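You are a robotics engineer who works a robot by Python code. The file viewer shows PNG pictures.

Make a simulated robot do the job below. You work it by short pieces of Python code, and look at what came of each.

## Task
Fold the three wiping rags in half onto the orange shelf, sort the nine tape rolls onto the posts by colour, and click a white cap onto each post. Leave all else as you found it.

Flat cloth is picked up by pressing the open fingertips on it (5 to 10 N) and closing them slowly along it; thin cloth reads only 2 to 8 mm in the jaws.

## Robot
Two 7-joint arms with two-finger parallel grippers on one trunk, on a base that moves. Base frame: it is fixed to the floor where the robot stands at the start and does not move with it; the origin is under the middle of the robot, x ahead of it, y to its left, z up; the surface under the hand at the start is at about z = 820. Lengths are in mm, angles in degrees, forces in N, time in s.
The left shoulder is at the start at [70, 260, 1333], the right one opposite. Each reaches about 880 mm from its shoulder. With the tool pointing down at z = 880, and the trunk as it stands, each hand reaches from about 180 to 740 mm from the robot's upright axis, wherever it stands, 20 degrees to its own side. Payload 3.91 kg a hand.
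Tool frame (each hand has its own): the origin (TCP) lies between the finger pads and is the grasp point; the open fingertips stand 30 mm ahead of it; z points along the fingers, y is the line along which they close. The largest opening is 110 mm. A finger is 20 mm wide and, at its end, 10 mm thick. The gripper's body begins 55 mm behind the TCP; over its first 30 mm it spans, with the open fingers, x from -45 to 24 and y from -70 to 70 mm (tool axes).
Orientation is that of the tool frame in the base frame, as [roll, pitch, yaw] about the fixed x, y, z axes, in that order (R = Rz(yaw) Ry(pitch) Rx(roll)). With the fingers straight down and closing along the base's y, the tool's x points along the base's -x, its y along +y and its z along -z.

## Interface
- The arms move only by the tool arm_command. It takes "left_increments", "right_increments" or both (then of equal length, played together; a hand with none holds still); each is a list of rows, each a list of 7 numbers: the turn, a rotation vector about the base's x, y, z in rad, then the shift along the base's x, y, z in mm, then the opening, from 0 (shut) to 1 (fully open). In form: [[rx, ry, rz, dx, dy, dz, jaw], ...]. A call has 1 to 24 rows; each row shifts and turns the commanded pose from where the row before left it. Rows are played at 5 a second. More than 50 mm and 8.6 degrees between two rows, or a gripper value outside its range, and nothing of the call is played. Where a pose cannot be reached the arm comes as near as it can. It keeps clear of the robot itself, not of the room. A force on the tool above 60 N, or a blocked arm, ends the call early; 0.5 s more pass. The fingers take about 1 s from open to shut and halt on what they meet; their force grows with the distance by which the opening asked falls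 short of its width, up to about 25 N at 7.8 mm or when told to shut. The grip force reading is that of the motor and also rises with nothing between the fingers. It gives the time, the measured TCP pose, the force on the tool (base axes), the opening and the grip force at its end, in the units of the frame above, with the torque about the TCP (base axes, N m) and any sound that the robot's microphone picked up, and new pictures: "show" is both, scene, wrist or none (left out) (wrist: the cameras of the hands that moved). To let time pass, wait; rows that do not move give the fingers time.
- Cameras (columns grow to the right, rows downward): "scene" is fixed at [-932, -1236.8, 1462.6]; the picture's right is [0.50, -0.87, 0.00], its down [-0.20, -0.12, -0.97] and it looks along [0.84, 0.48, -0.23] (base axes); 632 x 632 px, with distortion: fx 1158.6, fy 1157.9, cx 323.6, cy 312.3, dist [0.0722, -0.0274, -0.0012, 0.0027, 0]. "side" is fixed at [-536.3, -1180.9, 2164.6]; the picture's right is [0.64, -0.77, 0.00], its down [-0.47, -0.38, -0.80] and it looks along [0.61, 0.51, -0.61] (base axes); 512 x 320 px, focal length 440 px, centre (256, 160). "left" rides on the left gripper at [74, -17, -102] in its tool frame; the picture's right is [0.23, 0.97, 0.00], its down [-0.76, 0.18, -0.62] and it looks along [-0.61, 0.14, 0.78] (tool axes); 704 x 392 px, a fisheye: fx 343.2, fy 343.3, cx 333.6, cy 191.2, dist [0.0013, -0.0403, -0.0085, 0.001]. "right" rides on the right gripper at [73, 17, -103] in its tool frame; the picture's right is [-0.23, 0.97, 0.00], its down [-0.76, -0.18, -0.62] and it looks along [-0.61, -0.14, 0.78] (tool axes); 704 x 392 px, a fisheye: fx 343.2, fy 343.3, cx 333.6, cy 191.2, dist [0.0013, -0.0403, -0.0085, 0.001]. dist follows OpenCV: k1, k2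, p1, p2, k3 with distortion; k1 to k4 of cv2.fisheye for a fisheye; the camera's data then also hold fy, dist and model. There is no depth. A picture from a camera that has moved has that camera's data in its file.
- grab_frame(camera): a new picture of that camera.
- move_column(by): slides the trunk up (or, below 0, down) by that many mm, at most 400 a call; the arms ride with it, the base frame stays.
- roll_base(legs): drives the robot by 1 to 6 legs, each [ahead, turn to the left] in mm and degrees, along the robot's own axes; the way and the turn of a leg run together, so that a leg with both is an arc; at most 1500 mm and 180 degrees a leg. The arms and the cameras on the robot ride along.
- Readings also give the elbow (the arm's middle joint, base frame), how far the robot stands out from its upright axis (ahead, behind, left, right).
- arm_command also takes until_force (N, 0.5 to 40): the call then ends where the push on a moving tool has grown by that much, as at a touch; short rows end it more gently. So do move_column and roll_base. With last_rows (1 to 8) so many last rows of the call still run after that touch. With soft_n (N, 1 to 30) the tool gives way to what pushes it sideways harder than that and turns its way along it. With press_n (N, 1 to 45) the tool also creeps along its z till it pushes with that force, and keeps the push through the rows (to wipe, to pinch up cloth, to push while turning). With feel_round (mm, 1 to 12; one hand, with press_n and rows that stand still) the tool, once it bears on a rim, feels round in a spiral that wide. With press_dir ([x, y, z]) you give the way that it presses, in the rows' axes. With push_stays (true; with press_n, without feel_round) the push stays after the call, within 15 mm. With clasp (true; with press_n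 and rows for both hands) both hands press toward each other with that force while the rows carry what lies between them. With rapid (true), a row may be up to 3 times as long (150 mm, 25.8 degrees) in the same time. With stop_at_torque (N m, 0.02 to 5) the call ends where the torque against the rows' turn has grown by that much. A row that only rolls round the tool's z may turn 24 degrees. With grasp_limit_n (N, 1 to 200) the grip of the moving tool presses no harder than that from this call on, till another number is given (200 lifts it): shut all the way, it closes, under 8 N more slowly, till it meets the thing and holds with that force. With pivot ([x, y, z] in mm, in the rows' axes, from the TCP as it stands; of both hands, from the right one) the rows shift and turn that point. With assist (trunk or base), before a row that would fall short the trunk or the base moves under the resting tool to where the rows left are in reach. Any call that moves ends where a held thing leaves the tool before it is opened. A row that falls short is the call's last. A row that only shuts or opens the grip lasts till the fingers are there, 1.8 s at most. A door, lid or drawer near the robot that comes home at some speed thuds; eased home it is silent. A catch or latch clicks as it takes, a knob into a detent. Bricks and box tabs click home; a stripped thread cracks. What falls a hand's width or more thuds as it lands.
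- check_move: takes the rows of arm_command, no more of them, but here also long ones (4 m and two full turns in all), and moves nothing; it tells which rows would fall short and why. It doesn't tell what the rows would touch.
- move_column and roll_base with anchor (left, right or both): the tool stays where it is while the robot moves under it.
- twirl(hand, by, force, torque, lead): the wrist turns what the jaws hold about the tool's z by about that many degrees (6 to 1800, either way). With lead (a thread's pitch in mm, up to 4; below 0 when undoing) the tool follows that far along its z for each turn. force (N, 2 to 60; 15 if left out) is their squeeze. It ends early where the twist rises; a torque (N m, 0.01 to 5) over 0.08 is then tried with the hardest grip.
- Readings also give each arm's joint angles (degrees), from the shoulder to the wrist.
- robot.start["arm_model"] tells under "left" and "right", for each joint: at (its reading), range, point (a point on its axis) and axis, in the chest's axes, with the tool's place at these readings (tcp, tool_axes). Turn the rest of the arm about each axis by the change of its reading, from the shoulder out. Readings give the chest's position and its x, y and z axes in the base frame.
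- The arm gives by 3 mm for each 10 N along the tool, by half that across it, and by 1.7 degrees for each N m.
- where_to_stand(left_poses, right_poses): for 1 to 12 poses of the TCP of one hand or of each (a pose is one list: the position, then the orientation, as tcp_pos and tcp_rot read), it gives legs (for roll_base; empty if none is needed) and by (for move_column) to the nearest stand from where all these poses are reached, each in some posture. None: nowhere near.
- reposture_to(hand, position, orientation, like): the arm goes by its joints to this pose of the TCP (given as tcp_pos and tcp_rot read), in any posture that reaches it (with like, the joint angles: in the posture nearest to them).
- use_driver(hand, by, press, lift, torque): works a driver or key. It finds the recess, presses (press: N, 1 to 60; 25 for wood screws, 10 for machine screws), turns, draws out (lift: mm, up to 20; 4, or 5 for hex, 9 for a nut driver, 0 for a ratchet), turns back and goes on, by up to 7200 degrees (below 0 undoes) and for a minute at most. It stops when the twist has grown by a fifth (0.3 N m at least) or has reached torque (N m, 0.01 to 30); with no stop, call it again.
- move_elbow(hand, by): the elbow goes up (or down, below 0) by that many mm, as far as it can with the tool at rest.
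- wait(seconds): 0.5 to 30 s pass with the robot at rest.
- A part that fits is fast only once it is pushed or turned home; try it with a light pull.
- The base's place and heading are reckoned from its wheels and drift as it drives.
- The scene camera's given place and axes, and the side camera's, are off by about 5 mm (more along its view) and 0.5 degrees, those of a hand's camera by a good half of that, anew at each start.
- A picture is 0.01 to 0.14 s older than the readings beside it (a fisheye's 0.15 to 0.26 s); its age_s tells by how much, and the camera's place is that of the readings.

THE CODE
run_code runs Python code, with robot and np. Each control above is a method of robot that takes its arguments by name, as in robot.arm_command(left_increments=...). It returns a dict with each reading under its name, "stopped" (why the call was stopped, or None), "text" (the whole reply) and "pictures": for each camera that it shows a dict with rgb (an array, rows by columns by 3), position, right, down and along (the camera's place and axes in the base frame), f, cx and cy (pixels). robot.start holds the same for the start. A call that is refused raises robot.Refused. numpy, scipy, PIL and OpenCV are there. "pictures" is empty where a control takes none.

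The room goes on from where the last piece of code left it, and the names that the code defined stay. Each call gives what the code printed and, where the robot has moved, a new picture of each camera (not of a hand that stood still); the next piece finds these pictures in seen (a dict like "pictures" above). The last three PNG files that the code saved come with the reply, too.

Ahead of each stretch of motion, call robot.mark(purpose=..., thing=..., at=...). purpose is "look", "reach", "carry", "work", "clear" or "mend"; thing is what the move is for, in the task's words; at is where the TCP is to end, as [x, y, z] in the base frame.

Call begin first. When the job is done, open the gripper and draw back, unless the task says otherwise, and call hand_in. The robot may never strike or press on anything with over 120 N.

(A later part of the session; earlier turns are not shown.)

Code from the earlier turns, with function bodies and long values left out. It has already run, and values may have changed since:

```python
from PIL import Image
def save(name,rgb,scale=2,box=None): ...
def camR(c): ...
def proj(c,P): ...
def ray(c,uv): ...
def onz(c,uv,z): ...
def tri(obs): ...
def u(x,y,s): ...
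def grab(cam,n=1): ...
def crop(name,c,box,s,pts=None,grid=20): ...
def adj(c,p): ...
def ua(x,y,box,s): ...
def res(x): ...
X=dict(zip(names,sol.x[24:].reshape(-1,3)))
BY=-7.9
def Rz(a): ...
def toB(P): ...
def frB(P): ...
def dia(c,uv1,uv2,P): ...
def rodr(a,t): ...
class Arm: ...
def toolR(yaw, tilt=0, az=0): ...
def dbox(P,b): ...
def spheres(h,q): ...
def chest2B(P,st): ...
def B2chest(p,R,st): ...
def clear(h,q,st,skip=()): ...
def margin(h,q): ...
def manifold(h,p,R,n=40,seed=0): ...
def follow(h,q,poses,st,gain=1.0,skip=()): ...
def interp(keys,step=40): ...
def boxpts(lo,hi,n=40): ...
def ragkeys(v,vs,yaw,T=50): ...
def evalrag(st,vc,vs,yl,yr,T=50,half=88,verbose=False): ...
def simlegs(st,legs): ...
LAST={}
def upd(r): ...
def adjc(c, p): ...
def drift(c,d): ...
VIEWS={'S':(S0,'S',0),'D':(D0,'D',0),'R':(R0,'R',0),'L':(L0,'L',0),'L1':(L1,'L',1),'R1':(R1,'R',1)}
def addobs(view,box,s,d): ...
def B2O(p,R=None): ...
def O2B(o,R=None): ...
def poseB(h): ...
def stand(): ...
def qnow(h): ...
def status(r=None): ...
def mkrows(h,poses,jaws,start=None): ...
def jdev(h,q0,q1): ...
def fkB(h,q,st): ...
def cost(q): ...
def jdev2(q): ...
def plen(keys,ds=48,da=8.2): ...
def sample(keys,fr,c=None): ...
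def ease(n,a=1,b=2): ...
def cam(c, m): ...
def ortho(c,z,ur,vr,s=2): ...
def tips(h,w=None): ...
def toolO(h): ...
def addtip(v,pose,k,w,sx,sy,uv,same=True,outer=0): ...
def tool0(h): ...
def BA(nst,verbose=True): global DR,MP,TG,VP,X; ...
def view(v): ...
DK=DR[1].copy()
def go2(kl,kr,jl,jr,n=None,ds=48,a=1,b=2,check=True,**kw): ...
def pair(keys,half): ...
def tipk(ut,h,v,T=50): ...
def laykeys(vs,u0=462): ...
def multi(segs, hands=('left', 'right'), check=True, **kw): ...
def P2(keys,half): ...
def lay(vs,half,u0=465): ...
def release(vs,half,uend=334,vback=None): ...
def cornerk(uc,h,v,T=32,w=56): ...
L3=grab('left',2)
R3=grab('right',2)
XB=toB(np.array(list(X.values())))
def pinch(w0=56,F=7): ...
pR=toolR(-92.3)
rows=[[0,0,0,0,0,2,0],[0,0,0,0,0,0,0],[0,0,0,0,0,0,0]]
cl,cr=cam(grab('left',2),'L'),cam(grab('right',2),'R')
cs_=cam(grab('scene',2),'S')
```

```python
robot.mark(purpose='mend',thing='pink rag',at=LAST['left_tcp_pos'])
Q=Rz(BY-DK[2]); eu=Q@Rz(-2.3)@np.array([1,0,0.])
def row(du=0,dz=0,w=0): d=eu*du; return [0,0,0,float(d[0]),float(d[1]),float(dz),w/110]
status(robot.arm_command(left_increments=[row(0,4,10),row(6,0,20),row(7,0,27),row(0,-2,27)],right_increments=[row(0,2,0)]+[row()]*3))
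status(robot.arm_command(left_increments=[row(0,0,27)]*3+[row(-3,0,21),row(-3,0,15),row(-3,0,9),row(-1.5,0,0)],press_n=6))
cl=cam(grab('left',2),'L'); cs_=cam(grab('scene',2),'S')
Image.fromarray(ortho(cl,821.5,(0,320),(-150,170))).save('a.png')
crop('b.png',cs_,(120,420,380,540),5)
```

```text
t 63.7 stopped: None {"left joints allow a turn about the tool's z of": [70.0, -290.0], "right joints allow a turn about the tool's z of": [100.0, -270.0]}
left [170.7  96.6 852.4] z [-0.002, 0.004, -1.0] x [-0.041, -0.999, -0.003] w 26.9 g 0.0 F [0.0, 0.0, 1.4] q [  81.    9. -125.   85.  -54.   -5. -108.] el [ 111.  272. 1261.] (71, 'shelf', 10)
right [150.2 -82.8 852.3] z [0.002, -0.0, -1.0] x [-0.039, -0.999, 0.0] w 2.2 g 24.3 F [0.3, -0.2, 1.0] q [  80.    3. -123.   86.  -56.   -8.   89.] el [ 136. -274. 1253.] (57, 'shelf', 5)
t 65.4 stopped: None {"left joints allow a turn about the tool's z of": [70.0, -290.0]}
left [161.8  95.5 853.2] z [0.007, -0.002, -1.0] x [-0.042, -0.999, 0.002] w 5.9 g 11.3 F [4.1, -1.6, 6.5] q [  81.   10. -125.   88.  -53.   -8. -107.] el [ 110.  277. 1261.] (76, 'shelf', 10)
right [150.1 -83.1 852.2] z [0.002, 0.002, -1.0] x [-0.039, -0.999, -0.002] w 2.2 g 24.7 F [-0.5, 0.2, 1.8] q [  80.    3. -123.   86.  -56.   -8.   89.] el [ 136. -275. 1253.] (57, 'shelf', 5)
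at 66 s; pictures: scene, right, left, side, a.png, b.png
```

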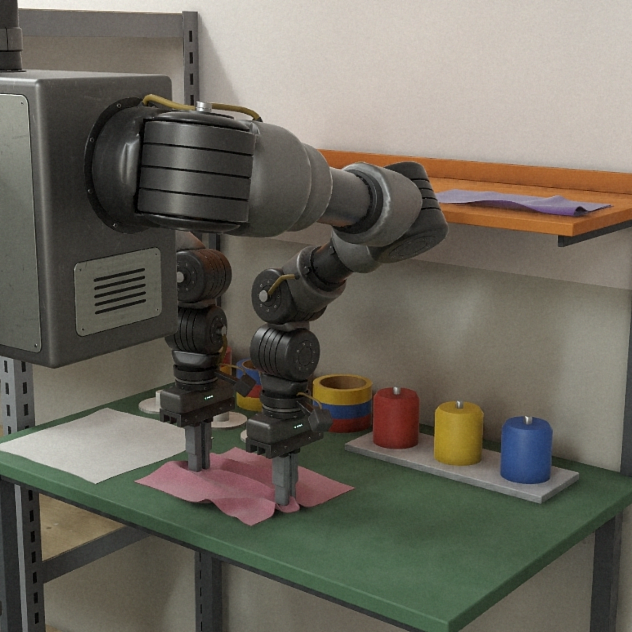

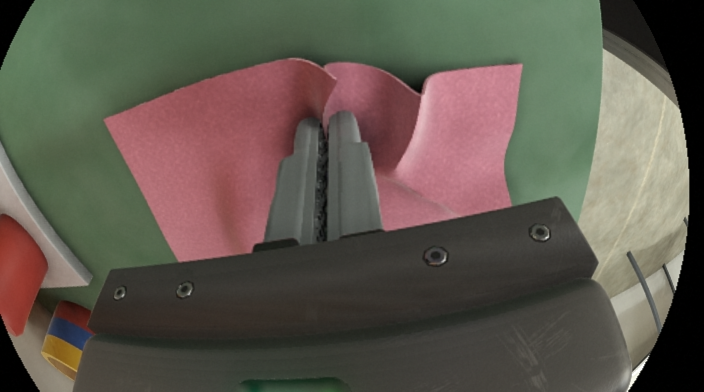

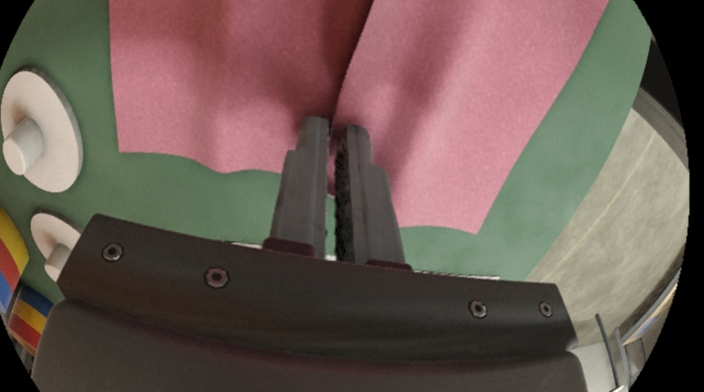

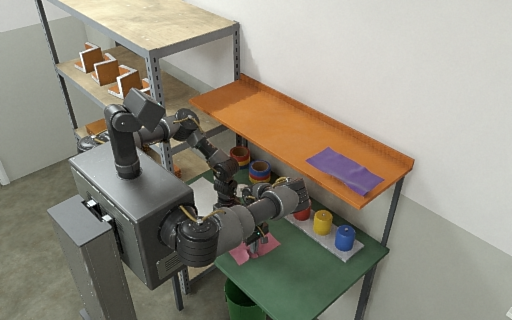

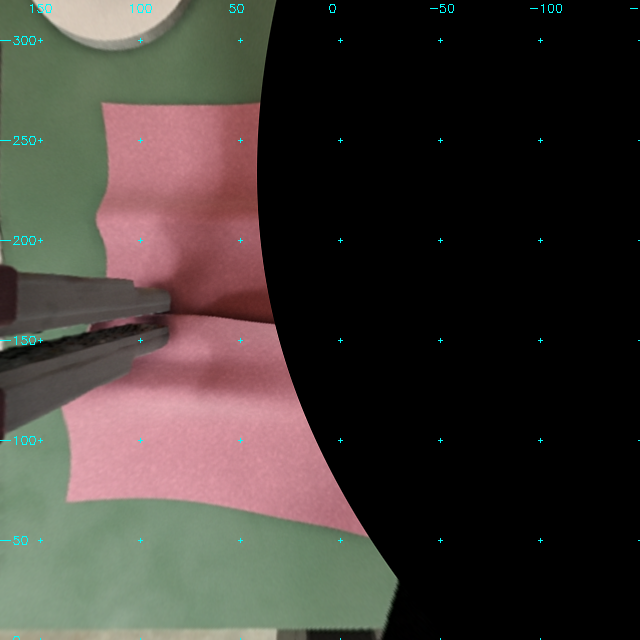

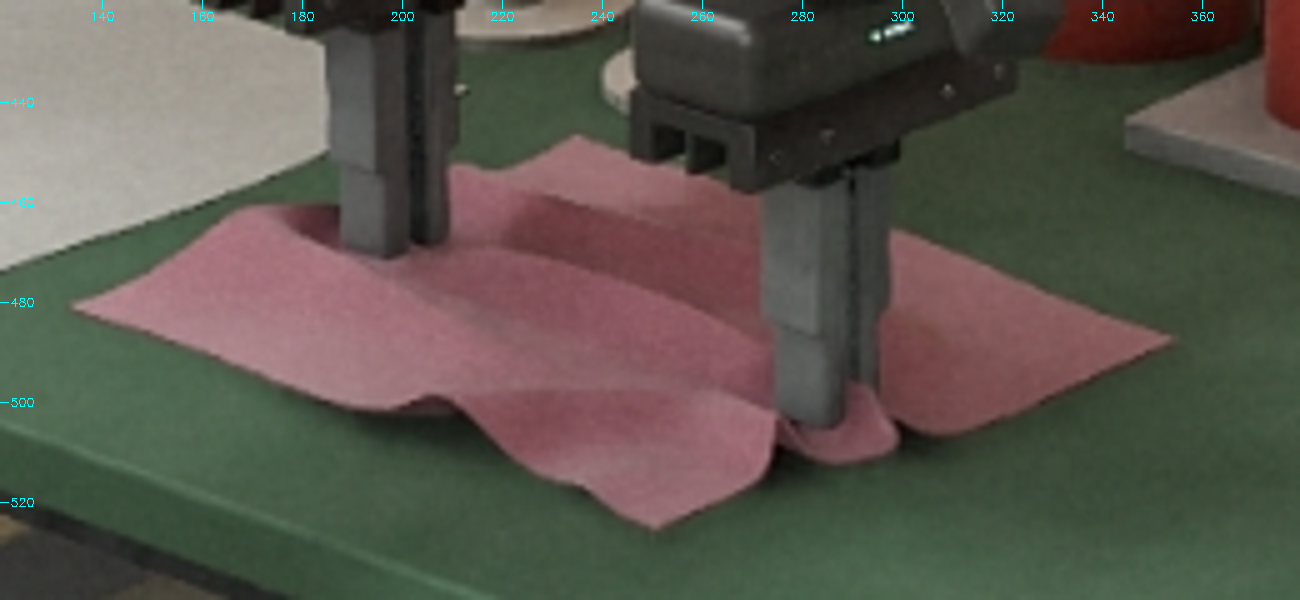

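```python
status(robot.wait(seconds=0.5))
cl=cam(grab('left',3),'L'); cr=cam(grab('right',3),'R'); cs_=cam(grab('scene',5),'S')
crop('a.png',cl,(240,40,440,260),5); crop('b.png',cs_,(150,440,260,500),12); crop('c.png',cr,(220,30,540,260),4)
```

```text
t 66.1 stopped: None {'left_mean force': [4.03, -2.36, 8.23], 'right_mean force': [-0.09, 0.2, 1.22]}
left [162.   94.6 853.9] z [0.009, -0.0, -1.0] x [-0.042, -0.999, -0.0] w 3.9 g 24.8 F [4.1, -2.9, 9.0] q [  81.    9. -125.   88.  -54.   -8. -107.] el [ 110.  275. 1261.] (77, 'shelf', 10)
right [150.1 -83.1 852.3] z [0.002, 0.002, -1.0] x [-0.039, -0.999, -0.002] w 2.2 g 24.7 F [0.0, 0.1, 1.3] q [  80.    3. -123.   86.  -56.   -8.   89.] el [ 136. -274. 1253.] (58, 'shelf', 5)
at 66 s; pictures: scene, side, a.png, b.png, c.png
```

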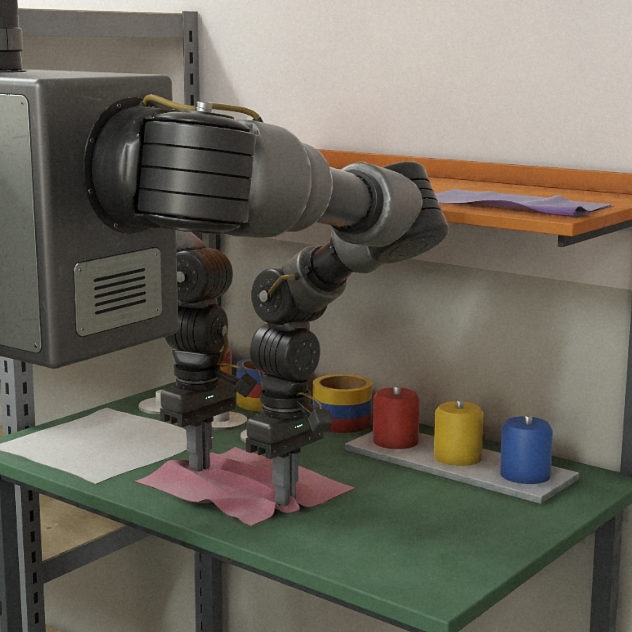

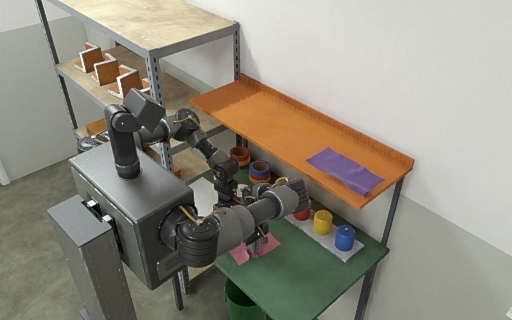

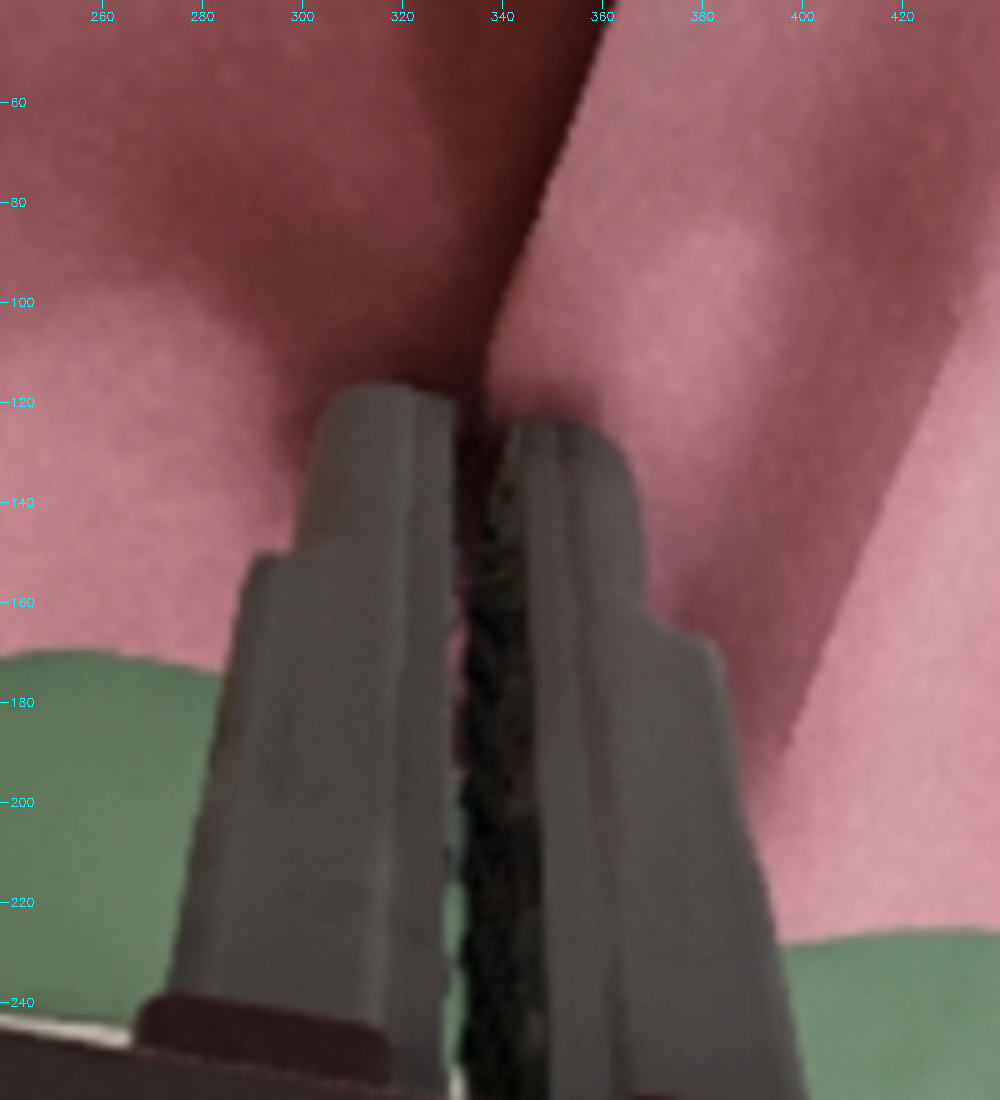

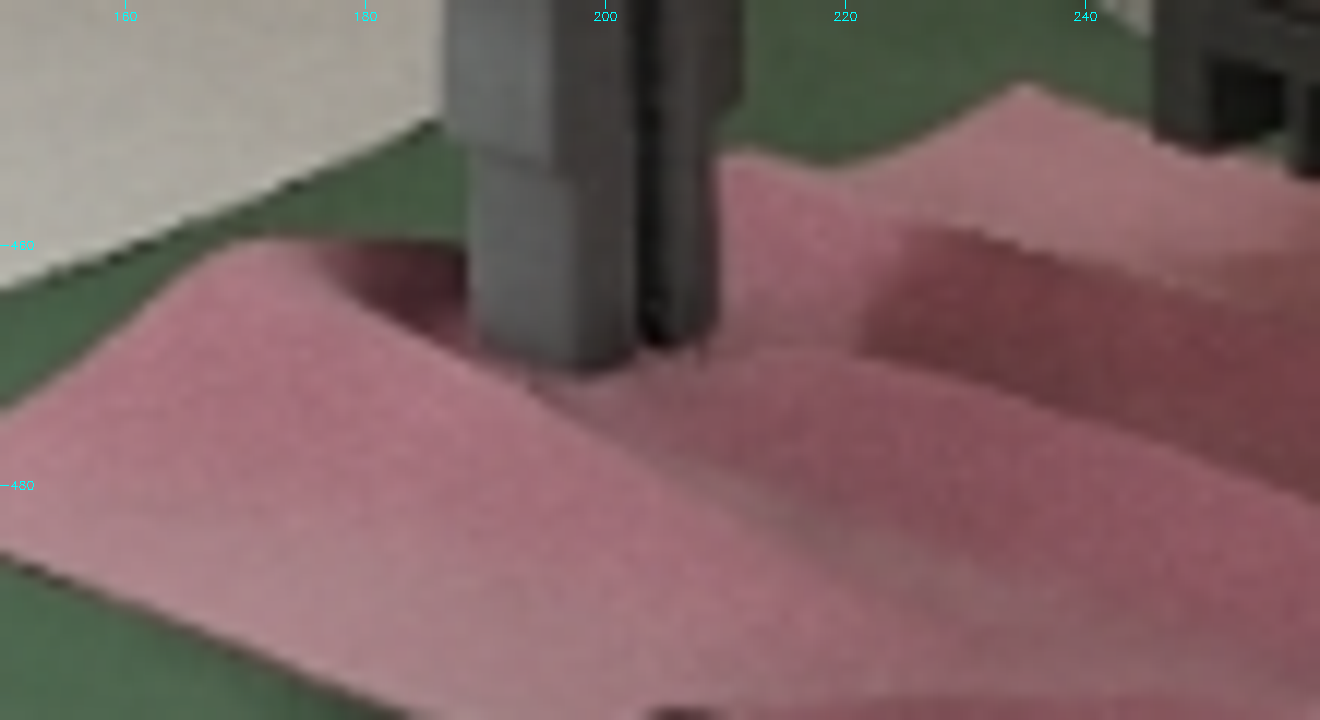

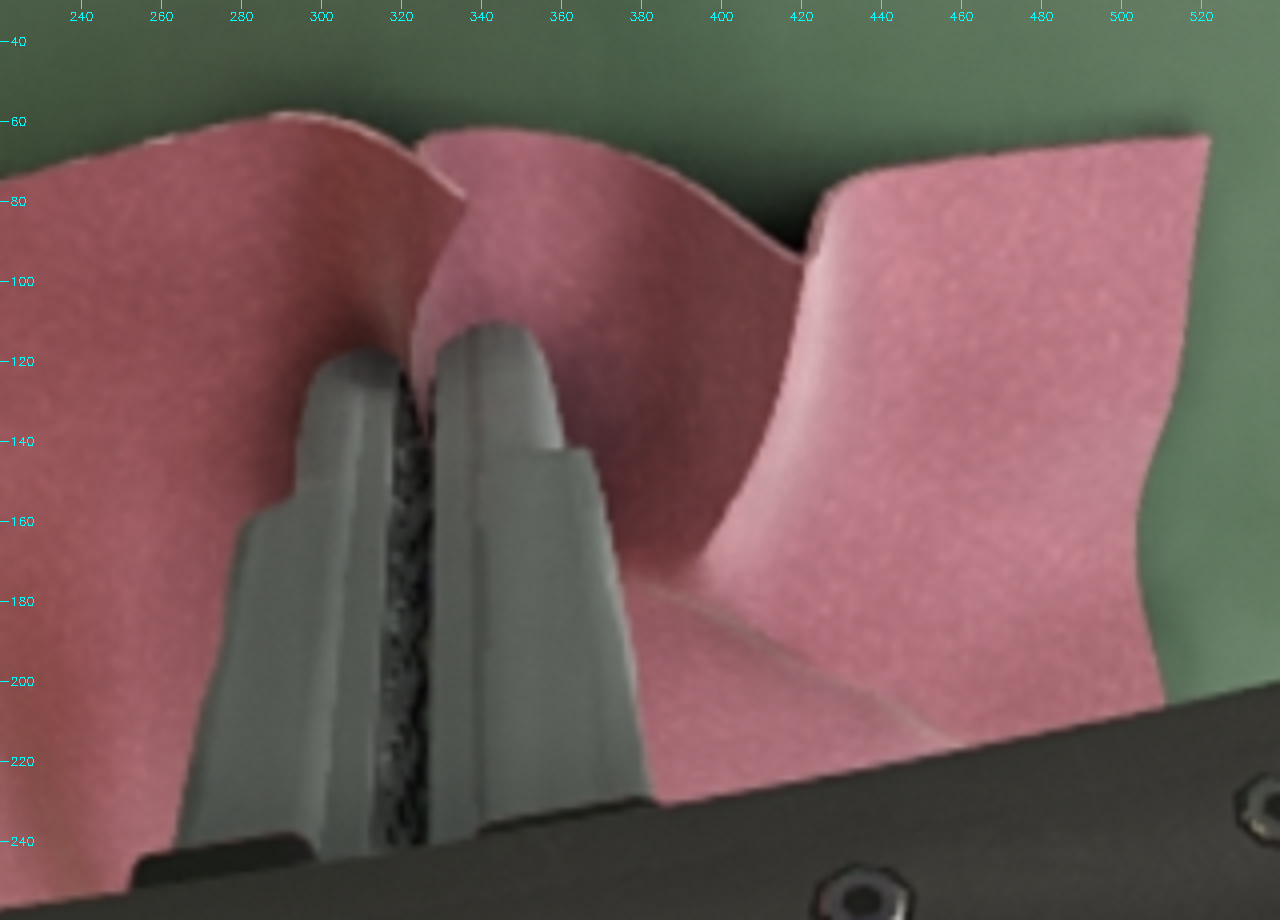

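```python
robot.mark(purpose='carry',thing='pink rag',at=B2O([150,-83,887]).tolist())
pl_,_=poseB('left'); pr_,_=poseB('right')
go2([([160,94,887],pR)],[([150.3,-83,887],pR)],0,0,n=5,a=2,b=1)
cl=cam(grab('left',3),'L'); cr=cam(grab('right',3),'R'); cs_=cam(grab('scene',5),'S')
crop('b.png',cs_,(120,400,380,540),5)
```

```text
t 67.6 stopped: None {"left joints allow a turn about the tool's z of": [80.0, -280.0], "right joints allow a turn about the tool's z of": [90.0, -270.0]}
left [157.7  96.6 883.3] z [-0.003, 0.002, -1.0] x [-0.034, -0.999, -0.002] w 1.7 g 24.9 F [0.0, 0.1, -0.3] q [  85.   11. -123.   92.  -56.   -6. -104.] el [ 112.  283. 1282.] (58, 'shelf', 10)
right [151.  -82.7 886.9] z [-0.004, -0.005, -1.0] x [-0.039, -0.999, 0.005] w 2.2 g 24.6 F [-0.1, -0.4, 0.4] q [  84.    4. -121.   90.  -59.   -6.   91.] el [ 141. -280. 1277.] (58, 'shelf', 5)
at 68 s; pictures: scene, right, left, side, b.png
```

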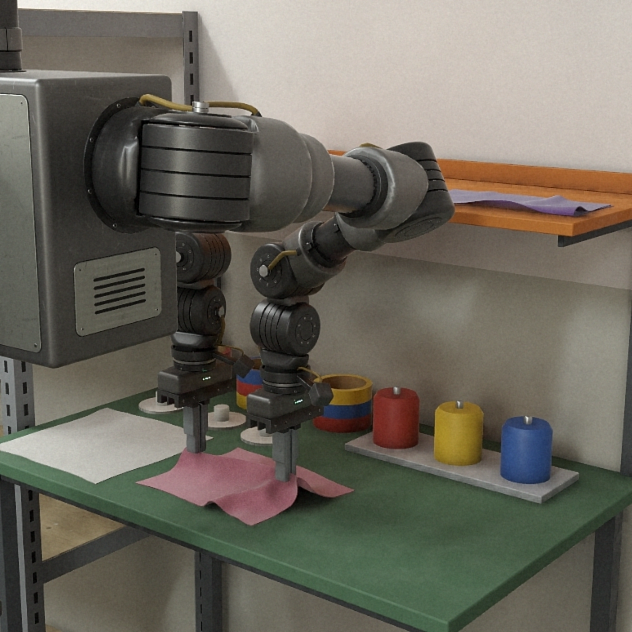

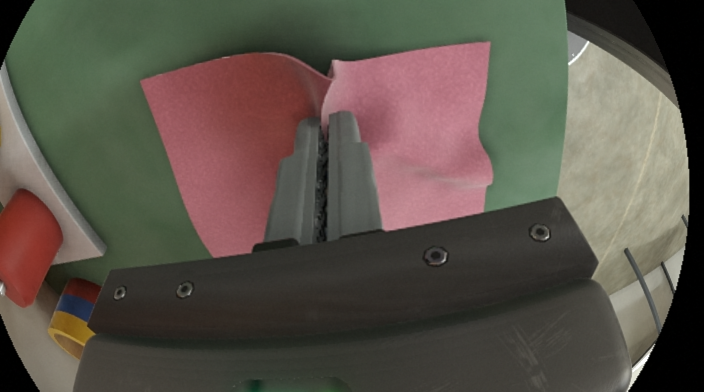

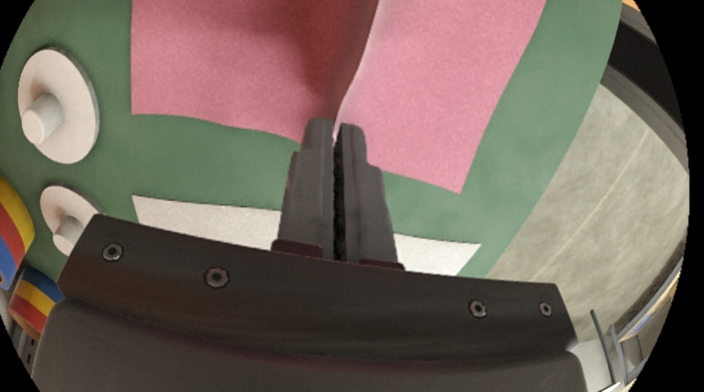

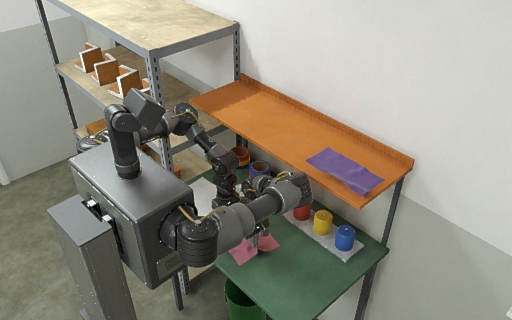

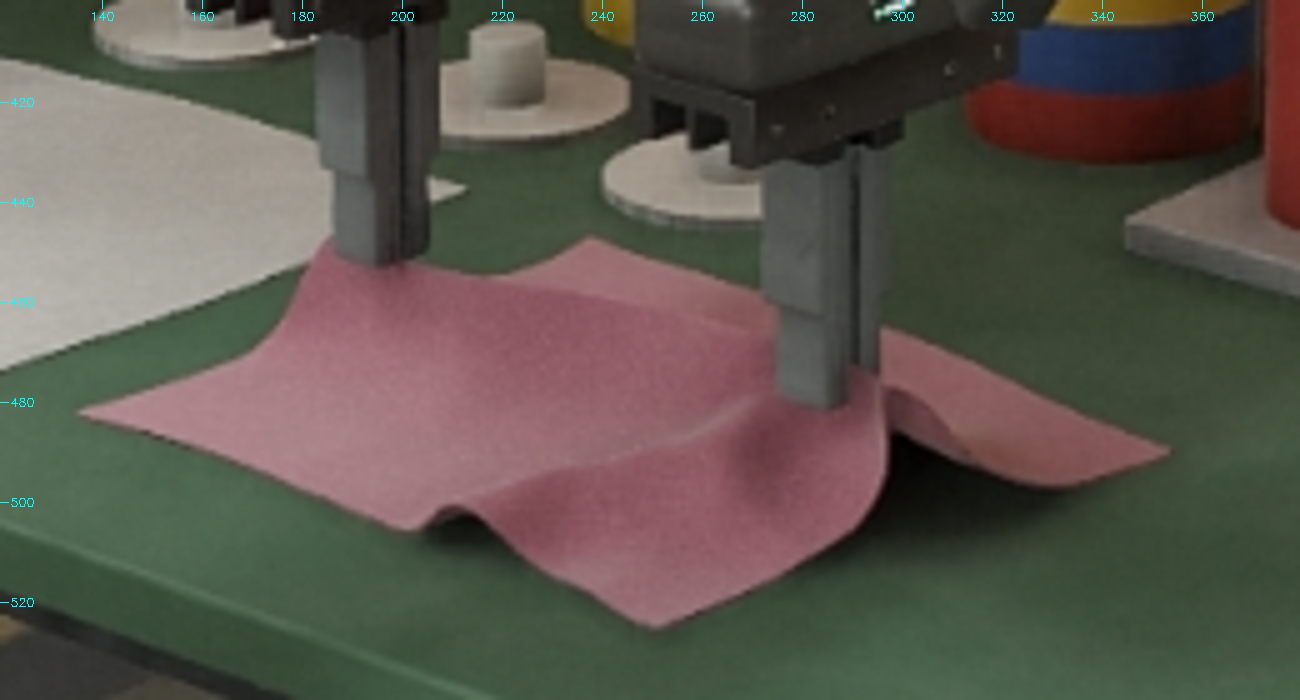

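```python
robot.mark(purpose='mend',thing='pink rag',at=B2O([158,96.6,865]).tolist())
status(robot.arm_command(left_increments=[row(0,-3,24),row(0.5,-7,24),row(0.5,-6,24),row(0,-3,24),row(0,0,0),row(0,0,0)]))
cl=cam(grab('left',3),'L'); cs_=cam(grab('scene',5),'S')
crop('b.png',cs_,(120,400,380,540),5); crop('a.png',cl,(240,0,440,220),4)
```

```text
t 69.7 stopped: None {'left_mean force': [-0.08, -0.19, 0.01], 'right_mean force': [-0.11, -0.41, 0.27], "left joints allow a turn about the tool's z of": [70.0, -290.0]}
left [158.6  96.1 863.7] z [-0.003, 0.0, -1.0] x [-0.034, -0.999, -0.0] w 2.5 g 24.9 F [-0.1, -0.2, 0.1] q [  82.   10. -124.   89.  -55.   -7. -105.] el [ 111.  279. 1268.] (70, 'shelf', 10)
right [150.8 -82.8 886.7] z [-0.004, -0.005, -1.0] x [-0.039, -0.999, 0.005] w 2.2 g 24.3 F [-0.1, -0.3, 0.3] q [  84.    4. -121.   90.  -59.   -6.   91.] el [ 141. -280. 1277.] (58, 'shelf', 5)
at 70 s; pictures: scene, left, side, b.png, a.png
```

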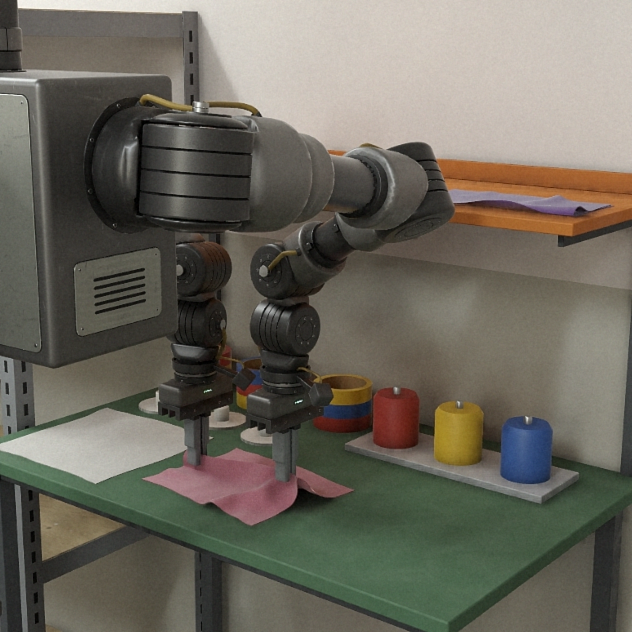

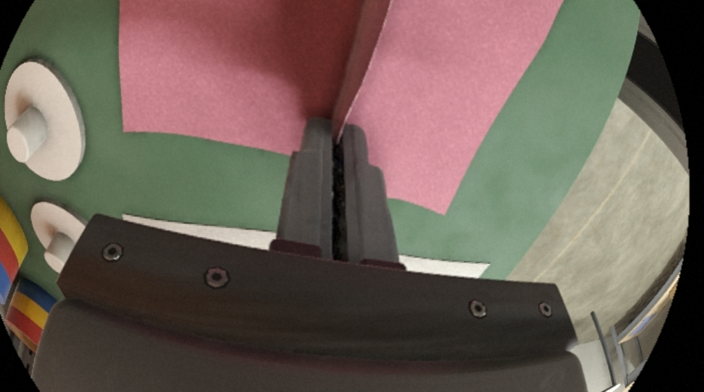

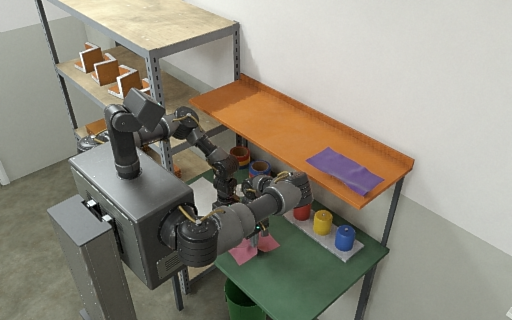

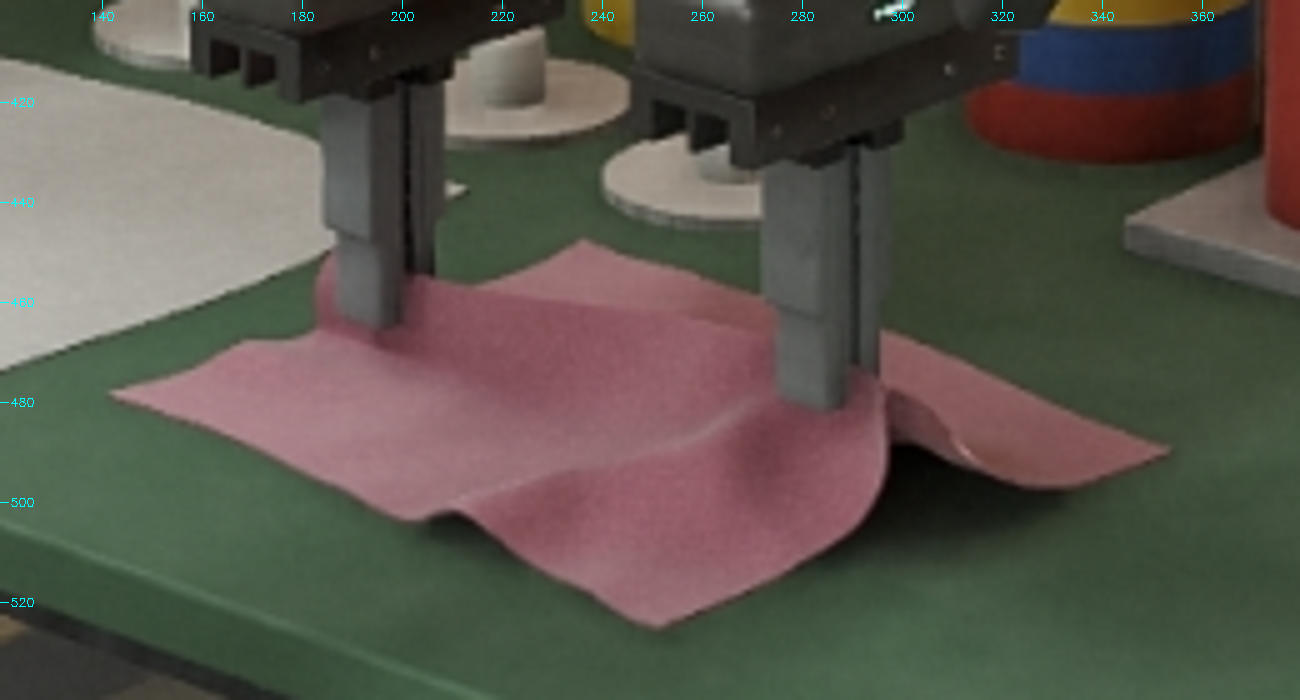

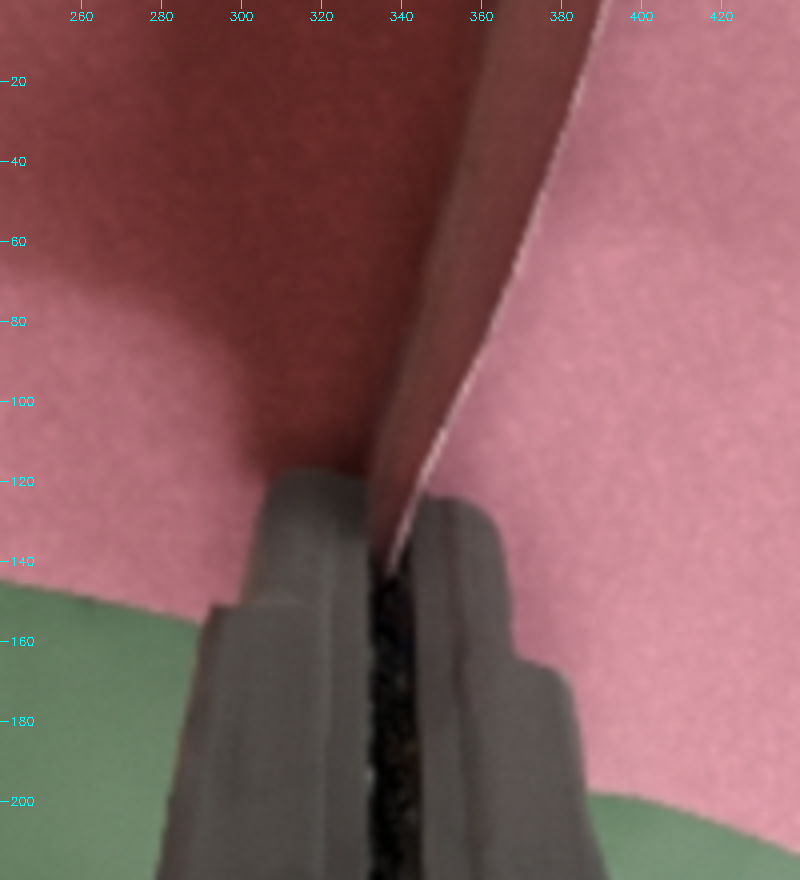

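```python
half=89; vs=-28
kl,kr=pair([([154,5,990],0),([165,-8,1180],20),([185,vs+6,1350],45),([230,vs,1394],50)],half)
robot.mark(purpose='carry',thing='pink rag',at=B2O([300,vs-half,1262]).tolist())
r=go2(kl,kr,0,0,ds=36,a=3,b=3)
cl=cam(grab('left',2),'L'); cr=cam(grab('right',2),'R'); cs_=cam(grab('scene',2),'S'); crop('a.png',cs_,(150,0,480,260),4)
```

```text
t 74.0 stopped: None {"left joints allow a turn about the tool's z of": [90.0, -250.0], "right joints allow a turn about the tool's z of": [60.0, -280.0]}
left [ 229.8   61.4 1395.1] z [0.764, -0.002, -0.645] x [-0.002, -1.0, 0.0] w 2.5 g 24.9 F [0.0, 0.3, -1.2] q [ 143.   12. -108.  113.  -71.   -4.  -82.] el [ -25.  281. 1628.] (133, 'chest')
right [ 229.5 -117.5 1394.7] z [0.765, 0.004, -0.644] x [0.001, -1.0, -0.005] w 2.2 g 25.0 F [0.2, -0.2, -0.2] q [ 146.   12. -112.  116.  -71.   -3.  104.] el [ -13. -337. 1641.] (133, 'chest')
at 75 s; pictures: scene, right, left, side, a.png
```

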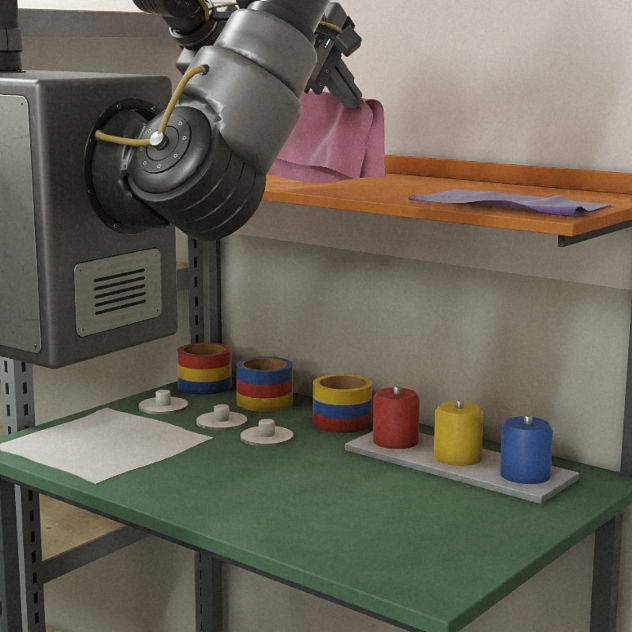

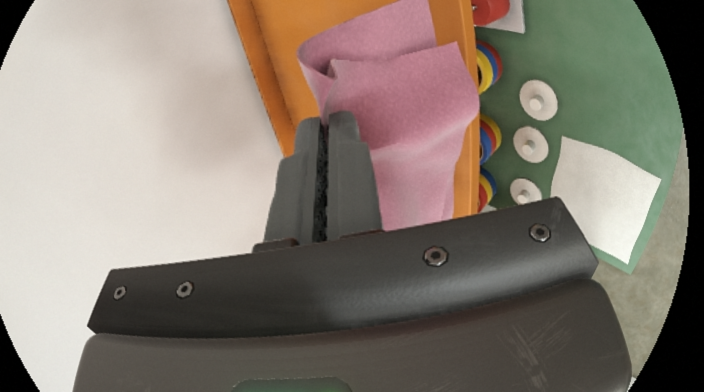

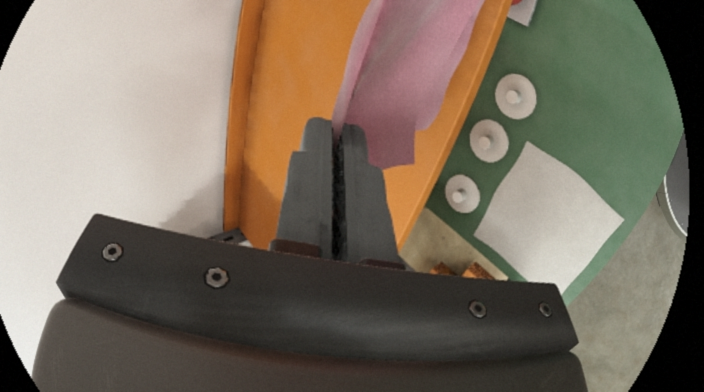

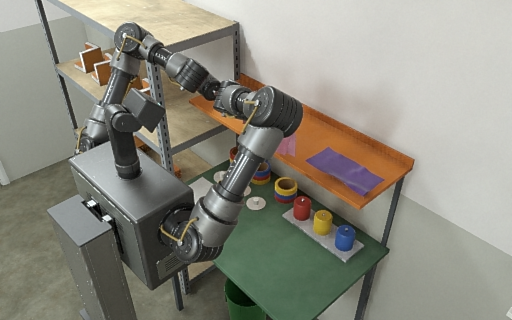

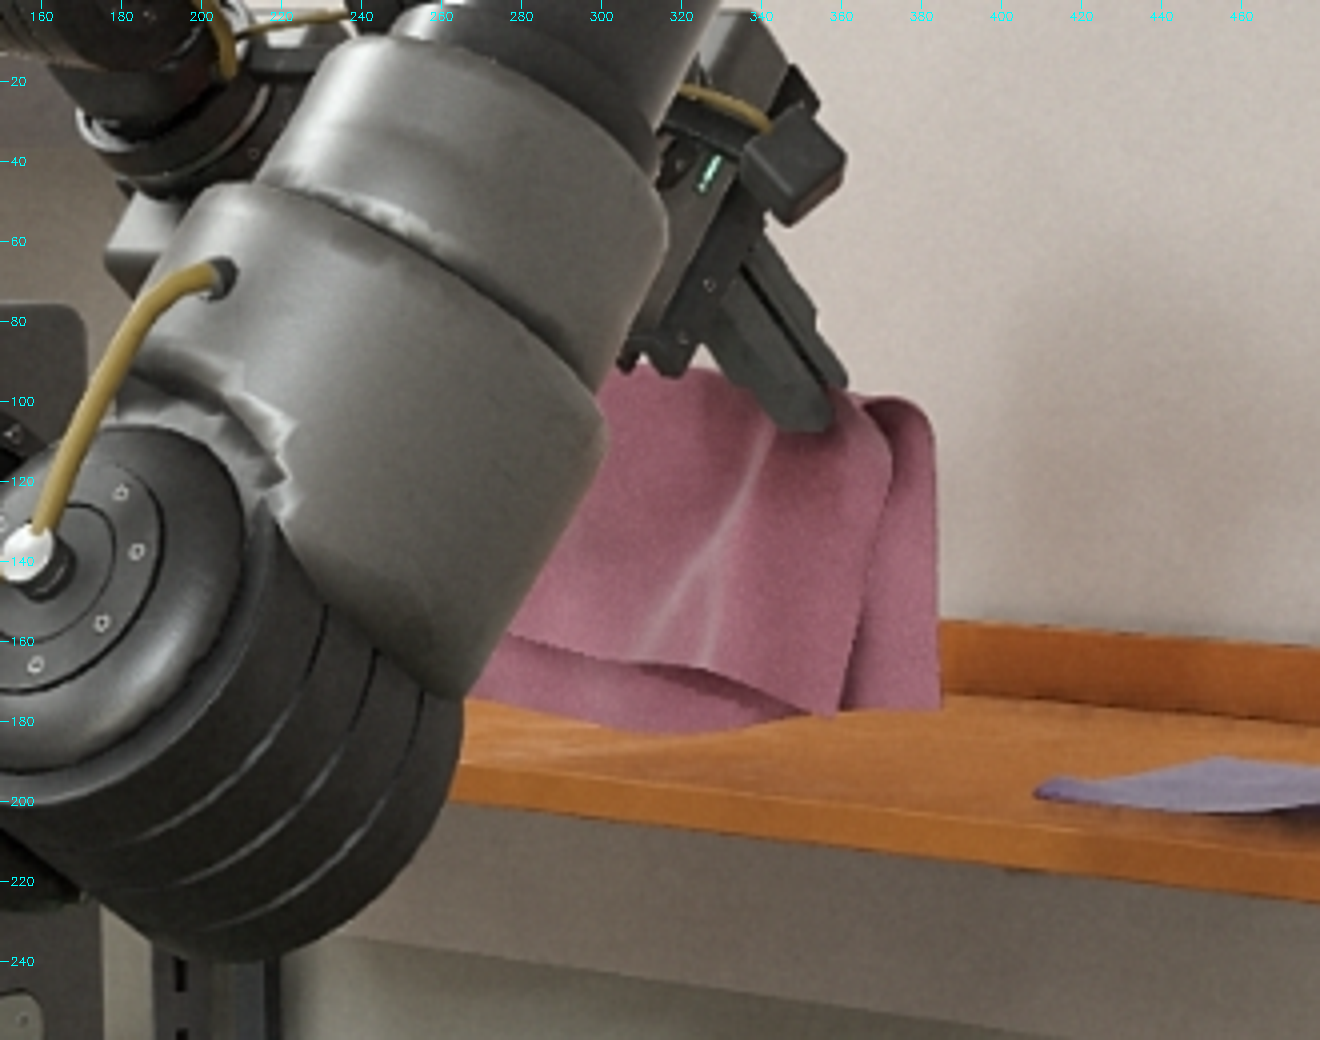

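```python
cl=cam(grab('left',4),'L'); cr=cam(grab('right',4),'R'); cd=cam(grab('side',4),'D')
crop('a.png',cl,(300,0,520,200),5); crop('b.png',cr,(280,0,520,240),4.5)
print(tri([(cs_,(358.5,179)),(cr,(458,42))]))
def onplane(c,uv,ax,val):
    d=ray(c,uv); p=np.array(c['position']); return p+d*((val-p[ax])/d[:,ax])[:,None]
for uu in (245,260,275): print(uu,onplane(cs_,[(385,177),(358.5,179),(320,183),(320,165),(270,175),(277,158)],0,uu).round().tolist())
```

```text
(array([ 251.7, -129.7, 1270. ]), [[-0.9, 0.1], [-1.3, -1.7]])
245 [[245.0, -180.0, 1277.0], [245.0, -136.0, 1271.0], [245.0, -70.0, 1260.0], [245.0, -70.0, 1285.0], [245.0, 21.0, 1264.0], [245.0, 8.0, 1290.0]]
260 [[260.0, -169.0, 1275.0], [260.0, -125.0, 1269.0], [260.0, -58.0, 1258.0], [260.0, -58.0, 1283.0], [260.0, 34.0, 1262.0], [260.0, 21.0, 1287.0]]
275 [[275.0, -159.0, 1273.0], [275.0, -114.0, 1267.0], [275.0, -47.0, 1256.0], [275.0, -46.0, 1281.0], [275.0, 47.0, 1260.0], [275.0, 33.0, 1285.0]]
at 75 s; pictures: a.png, b.png
```

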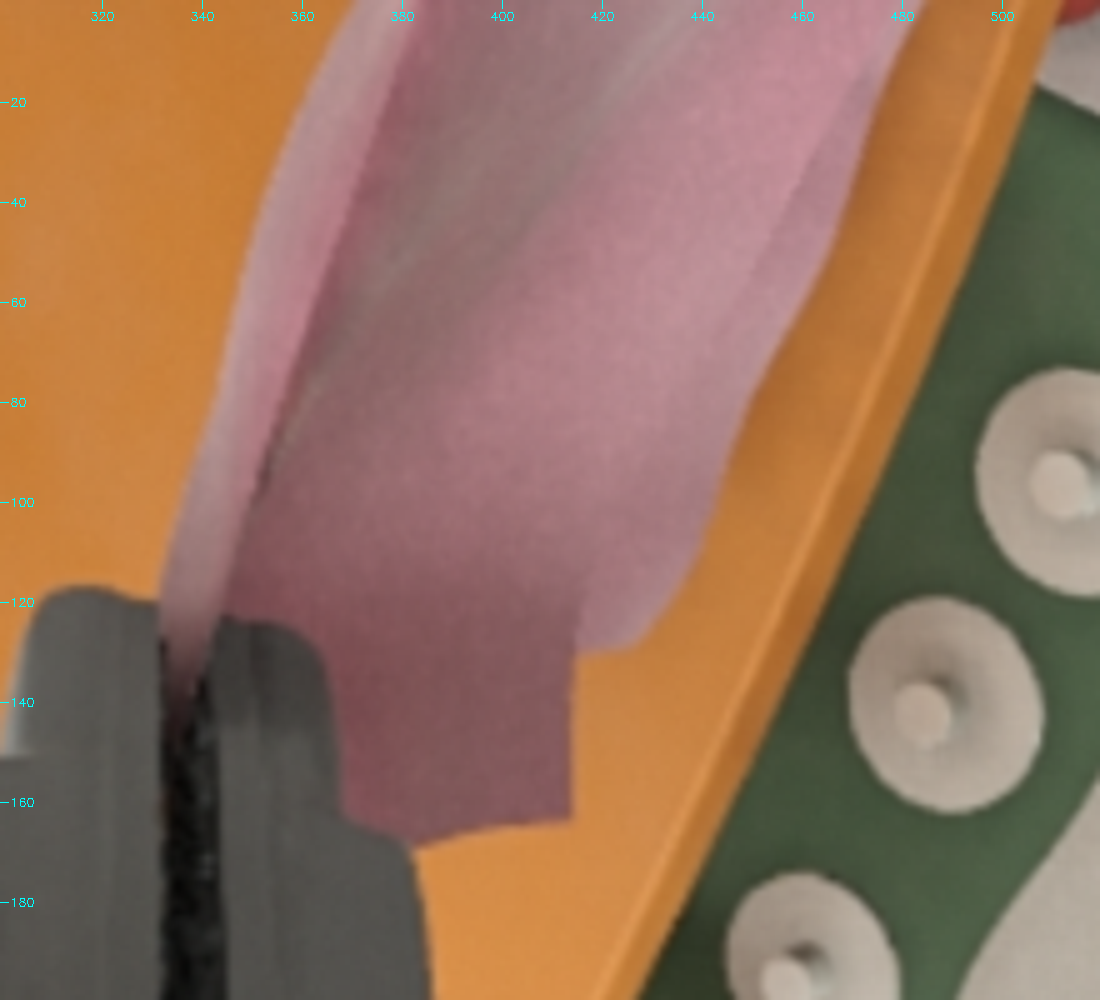

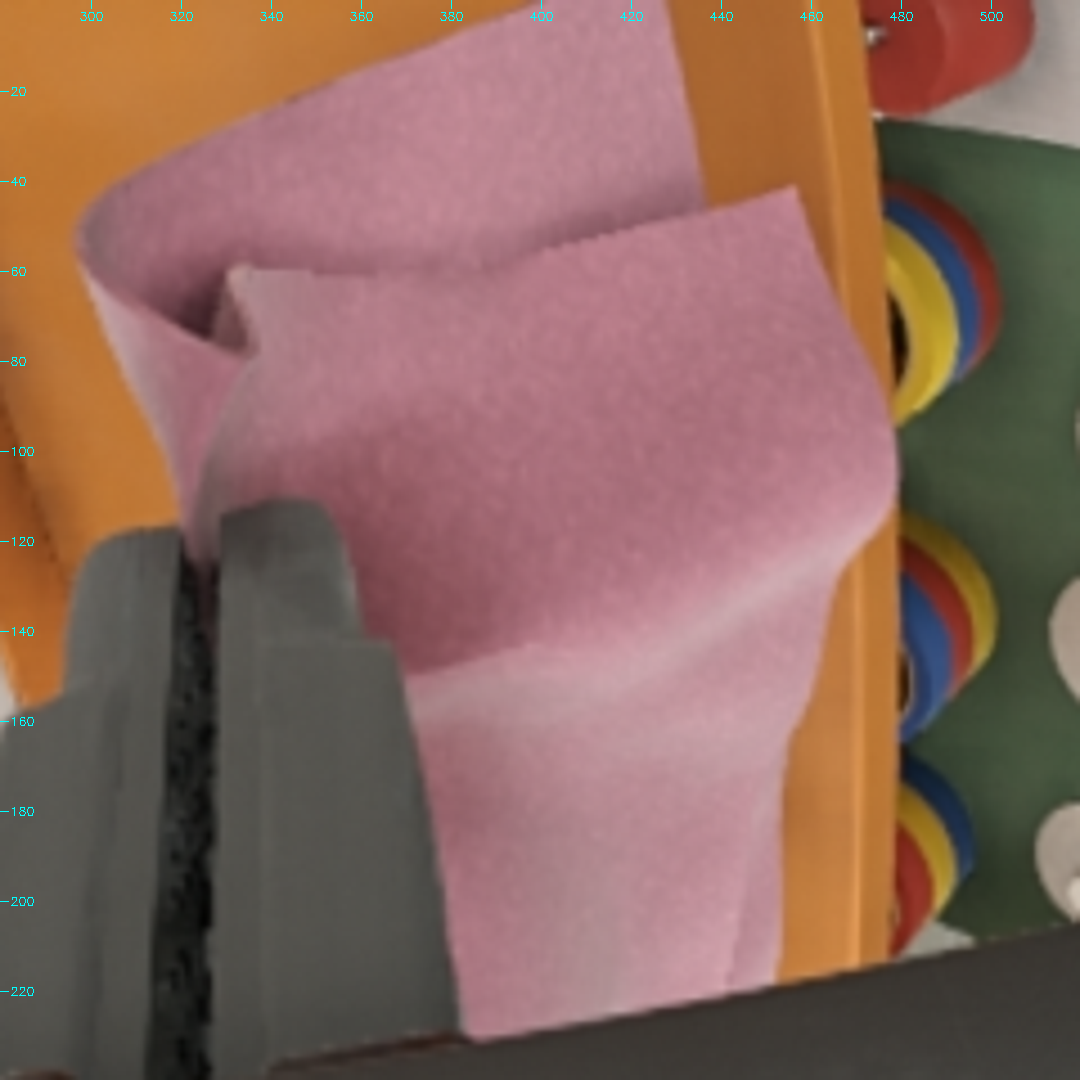

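```python
def lay2(vs,half,u0=490,ue=324,Te=68):
    return multi([(P2([tipk(u0-40,134,vs),tipk(u0,124,vs)],half),0,9,2,4),
       (P2([tipk(u0-18,108,vs),tipk(u0-48,86,vs,53),tipk(u0-85,56,vs,58),tipk(u0-122,28,vs,64),tipk(ue,17,vs,Te)],half),0,14,1,2)])
st=stand()
for h,sg in(('left',1),('right',-1)):
    ks=P2([tipk(490,124,vs),tipk(405,56,vs,58),tipk(324,17,vs,68)],half)[h]
    lg=follow(h,qnow(h),interp([poseB(h)]+ks),st); print(h,all(l[1] for l in lg),lg[-1],min(l[2] for l in lg))
p,R=ks[-1]; print([ (p+R@[0,y,z]).round() for y,z in((11,30),(18,7),(70,-55),(45,-55),(70,-85))])
```

```text
left True (array([ 120.4,    5.9, -115.8,  115. ,  -77.8,  -47. ,  -69.1]), True, (30, 'shelf', 16)) (17, 'shelf', 16)
right True (array([ 124.7,    3.1, -122.3,  118.1,  -80.1,  -43.6,  122.6]), True, (30, 'shelf', 16)) (17, 'shelf', 16)
[array([ 320., -117., 1244.]), array([ 296., -117., 1246.]), array([ 219., -117., 1221.]), array([ 228., -117., 1245.]), array([ 191., -117., 1233.])]
at 75 s; pictures: none, as the robot has not moved
```

```python
robot.mark(purpose='work',thing='pink rag',at=B2O([296,vs-half,1266]).tolist())
r=lay2(vs,half)
cl=cam(grab('left',2),'L'); cr=cam(grab('right',2),'R'); cs_=cam(grab('scene',2),'S'); cd=cam(grab('side',2),'D')
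crop('a.png',cs_,(230,110,500,230),5)
Image.fromarray(np.hstack([ortho(c,1241,(250,560),(-200,130),1.5) for c in (cl,cr,cd)])).save('b.png')
```

```text
t 80.4 stopped: None {"left joints allow a turn about the tool's z of": [110.0, -240.0], "right joints allow a turn about the tool's z of": [50.0, -300.0]}
left [ 296.6   61.  1265.2] z [0.925, 0.002, -0.381] x [0.001, -1.0, -0.002] w 2.5 g 25.5 F [-0.2, 0.1, -1.4] q [ 125.    3. -122.  115.  -71.  -45.  -68.] el [  62.  231. 1539.] (30, 'shelf', 16)
right [ 296.5 -116.6 1265.5] z [0.927, 0.003, -0.375] x [0.003, -1.0, 0.0] w 2.2 g 24.6 F [0.2, -0.1, -0.2] q [ 128.    0. -128.  119.  -74.  -42.  124.] el [  73. -262. 1554.] (31, 'shelf', 16)
at 80 s; pictures: scene, right, left, side, a.png, b.png
```

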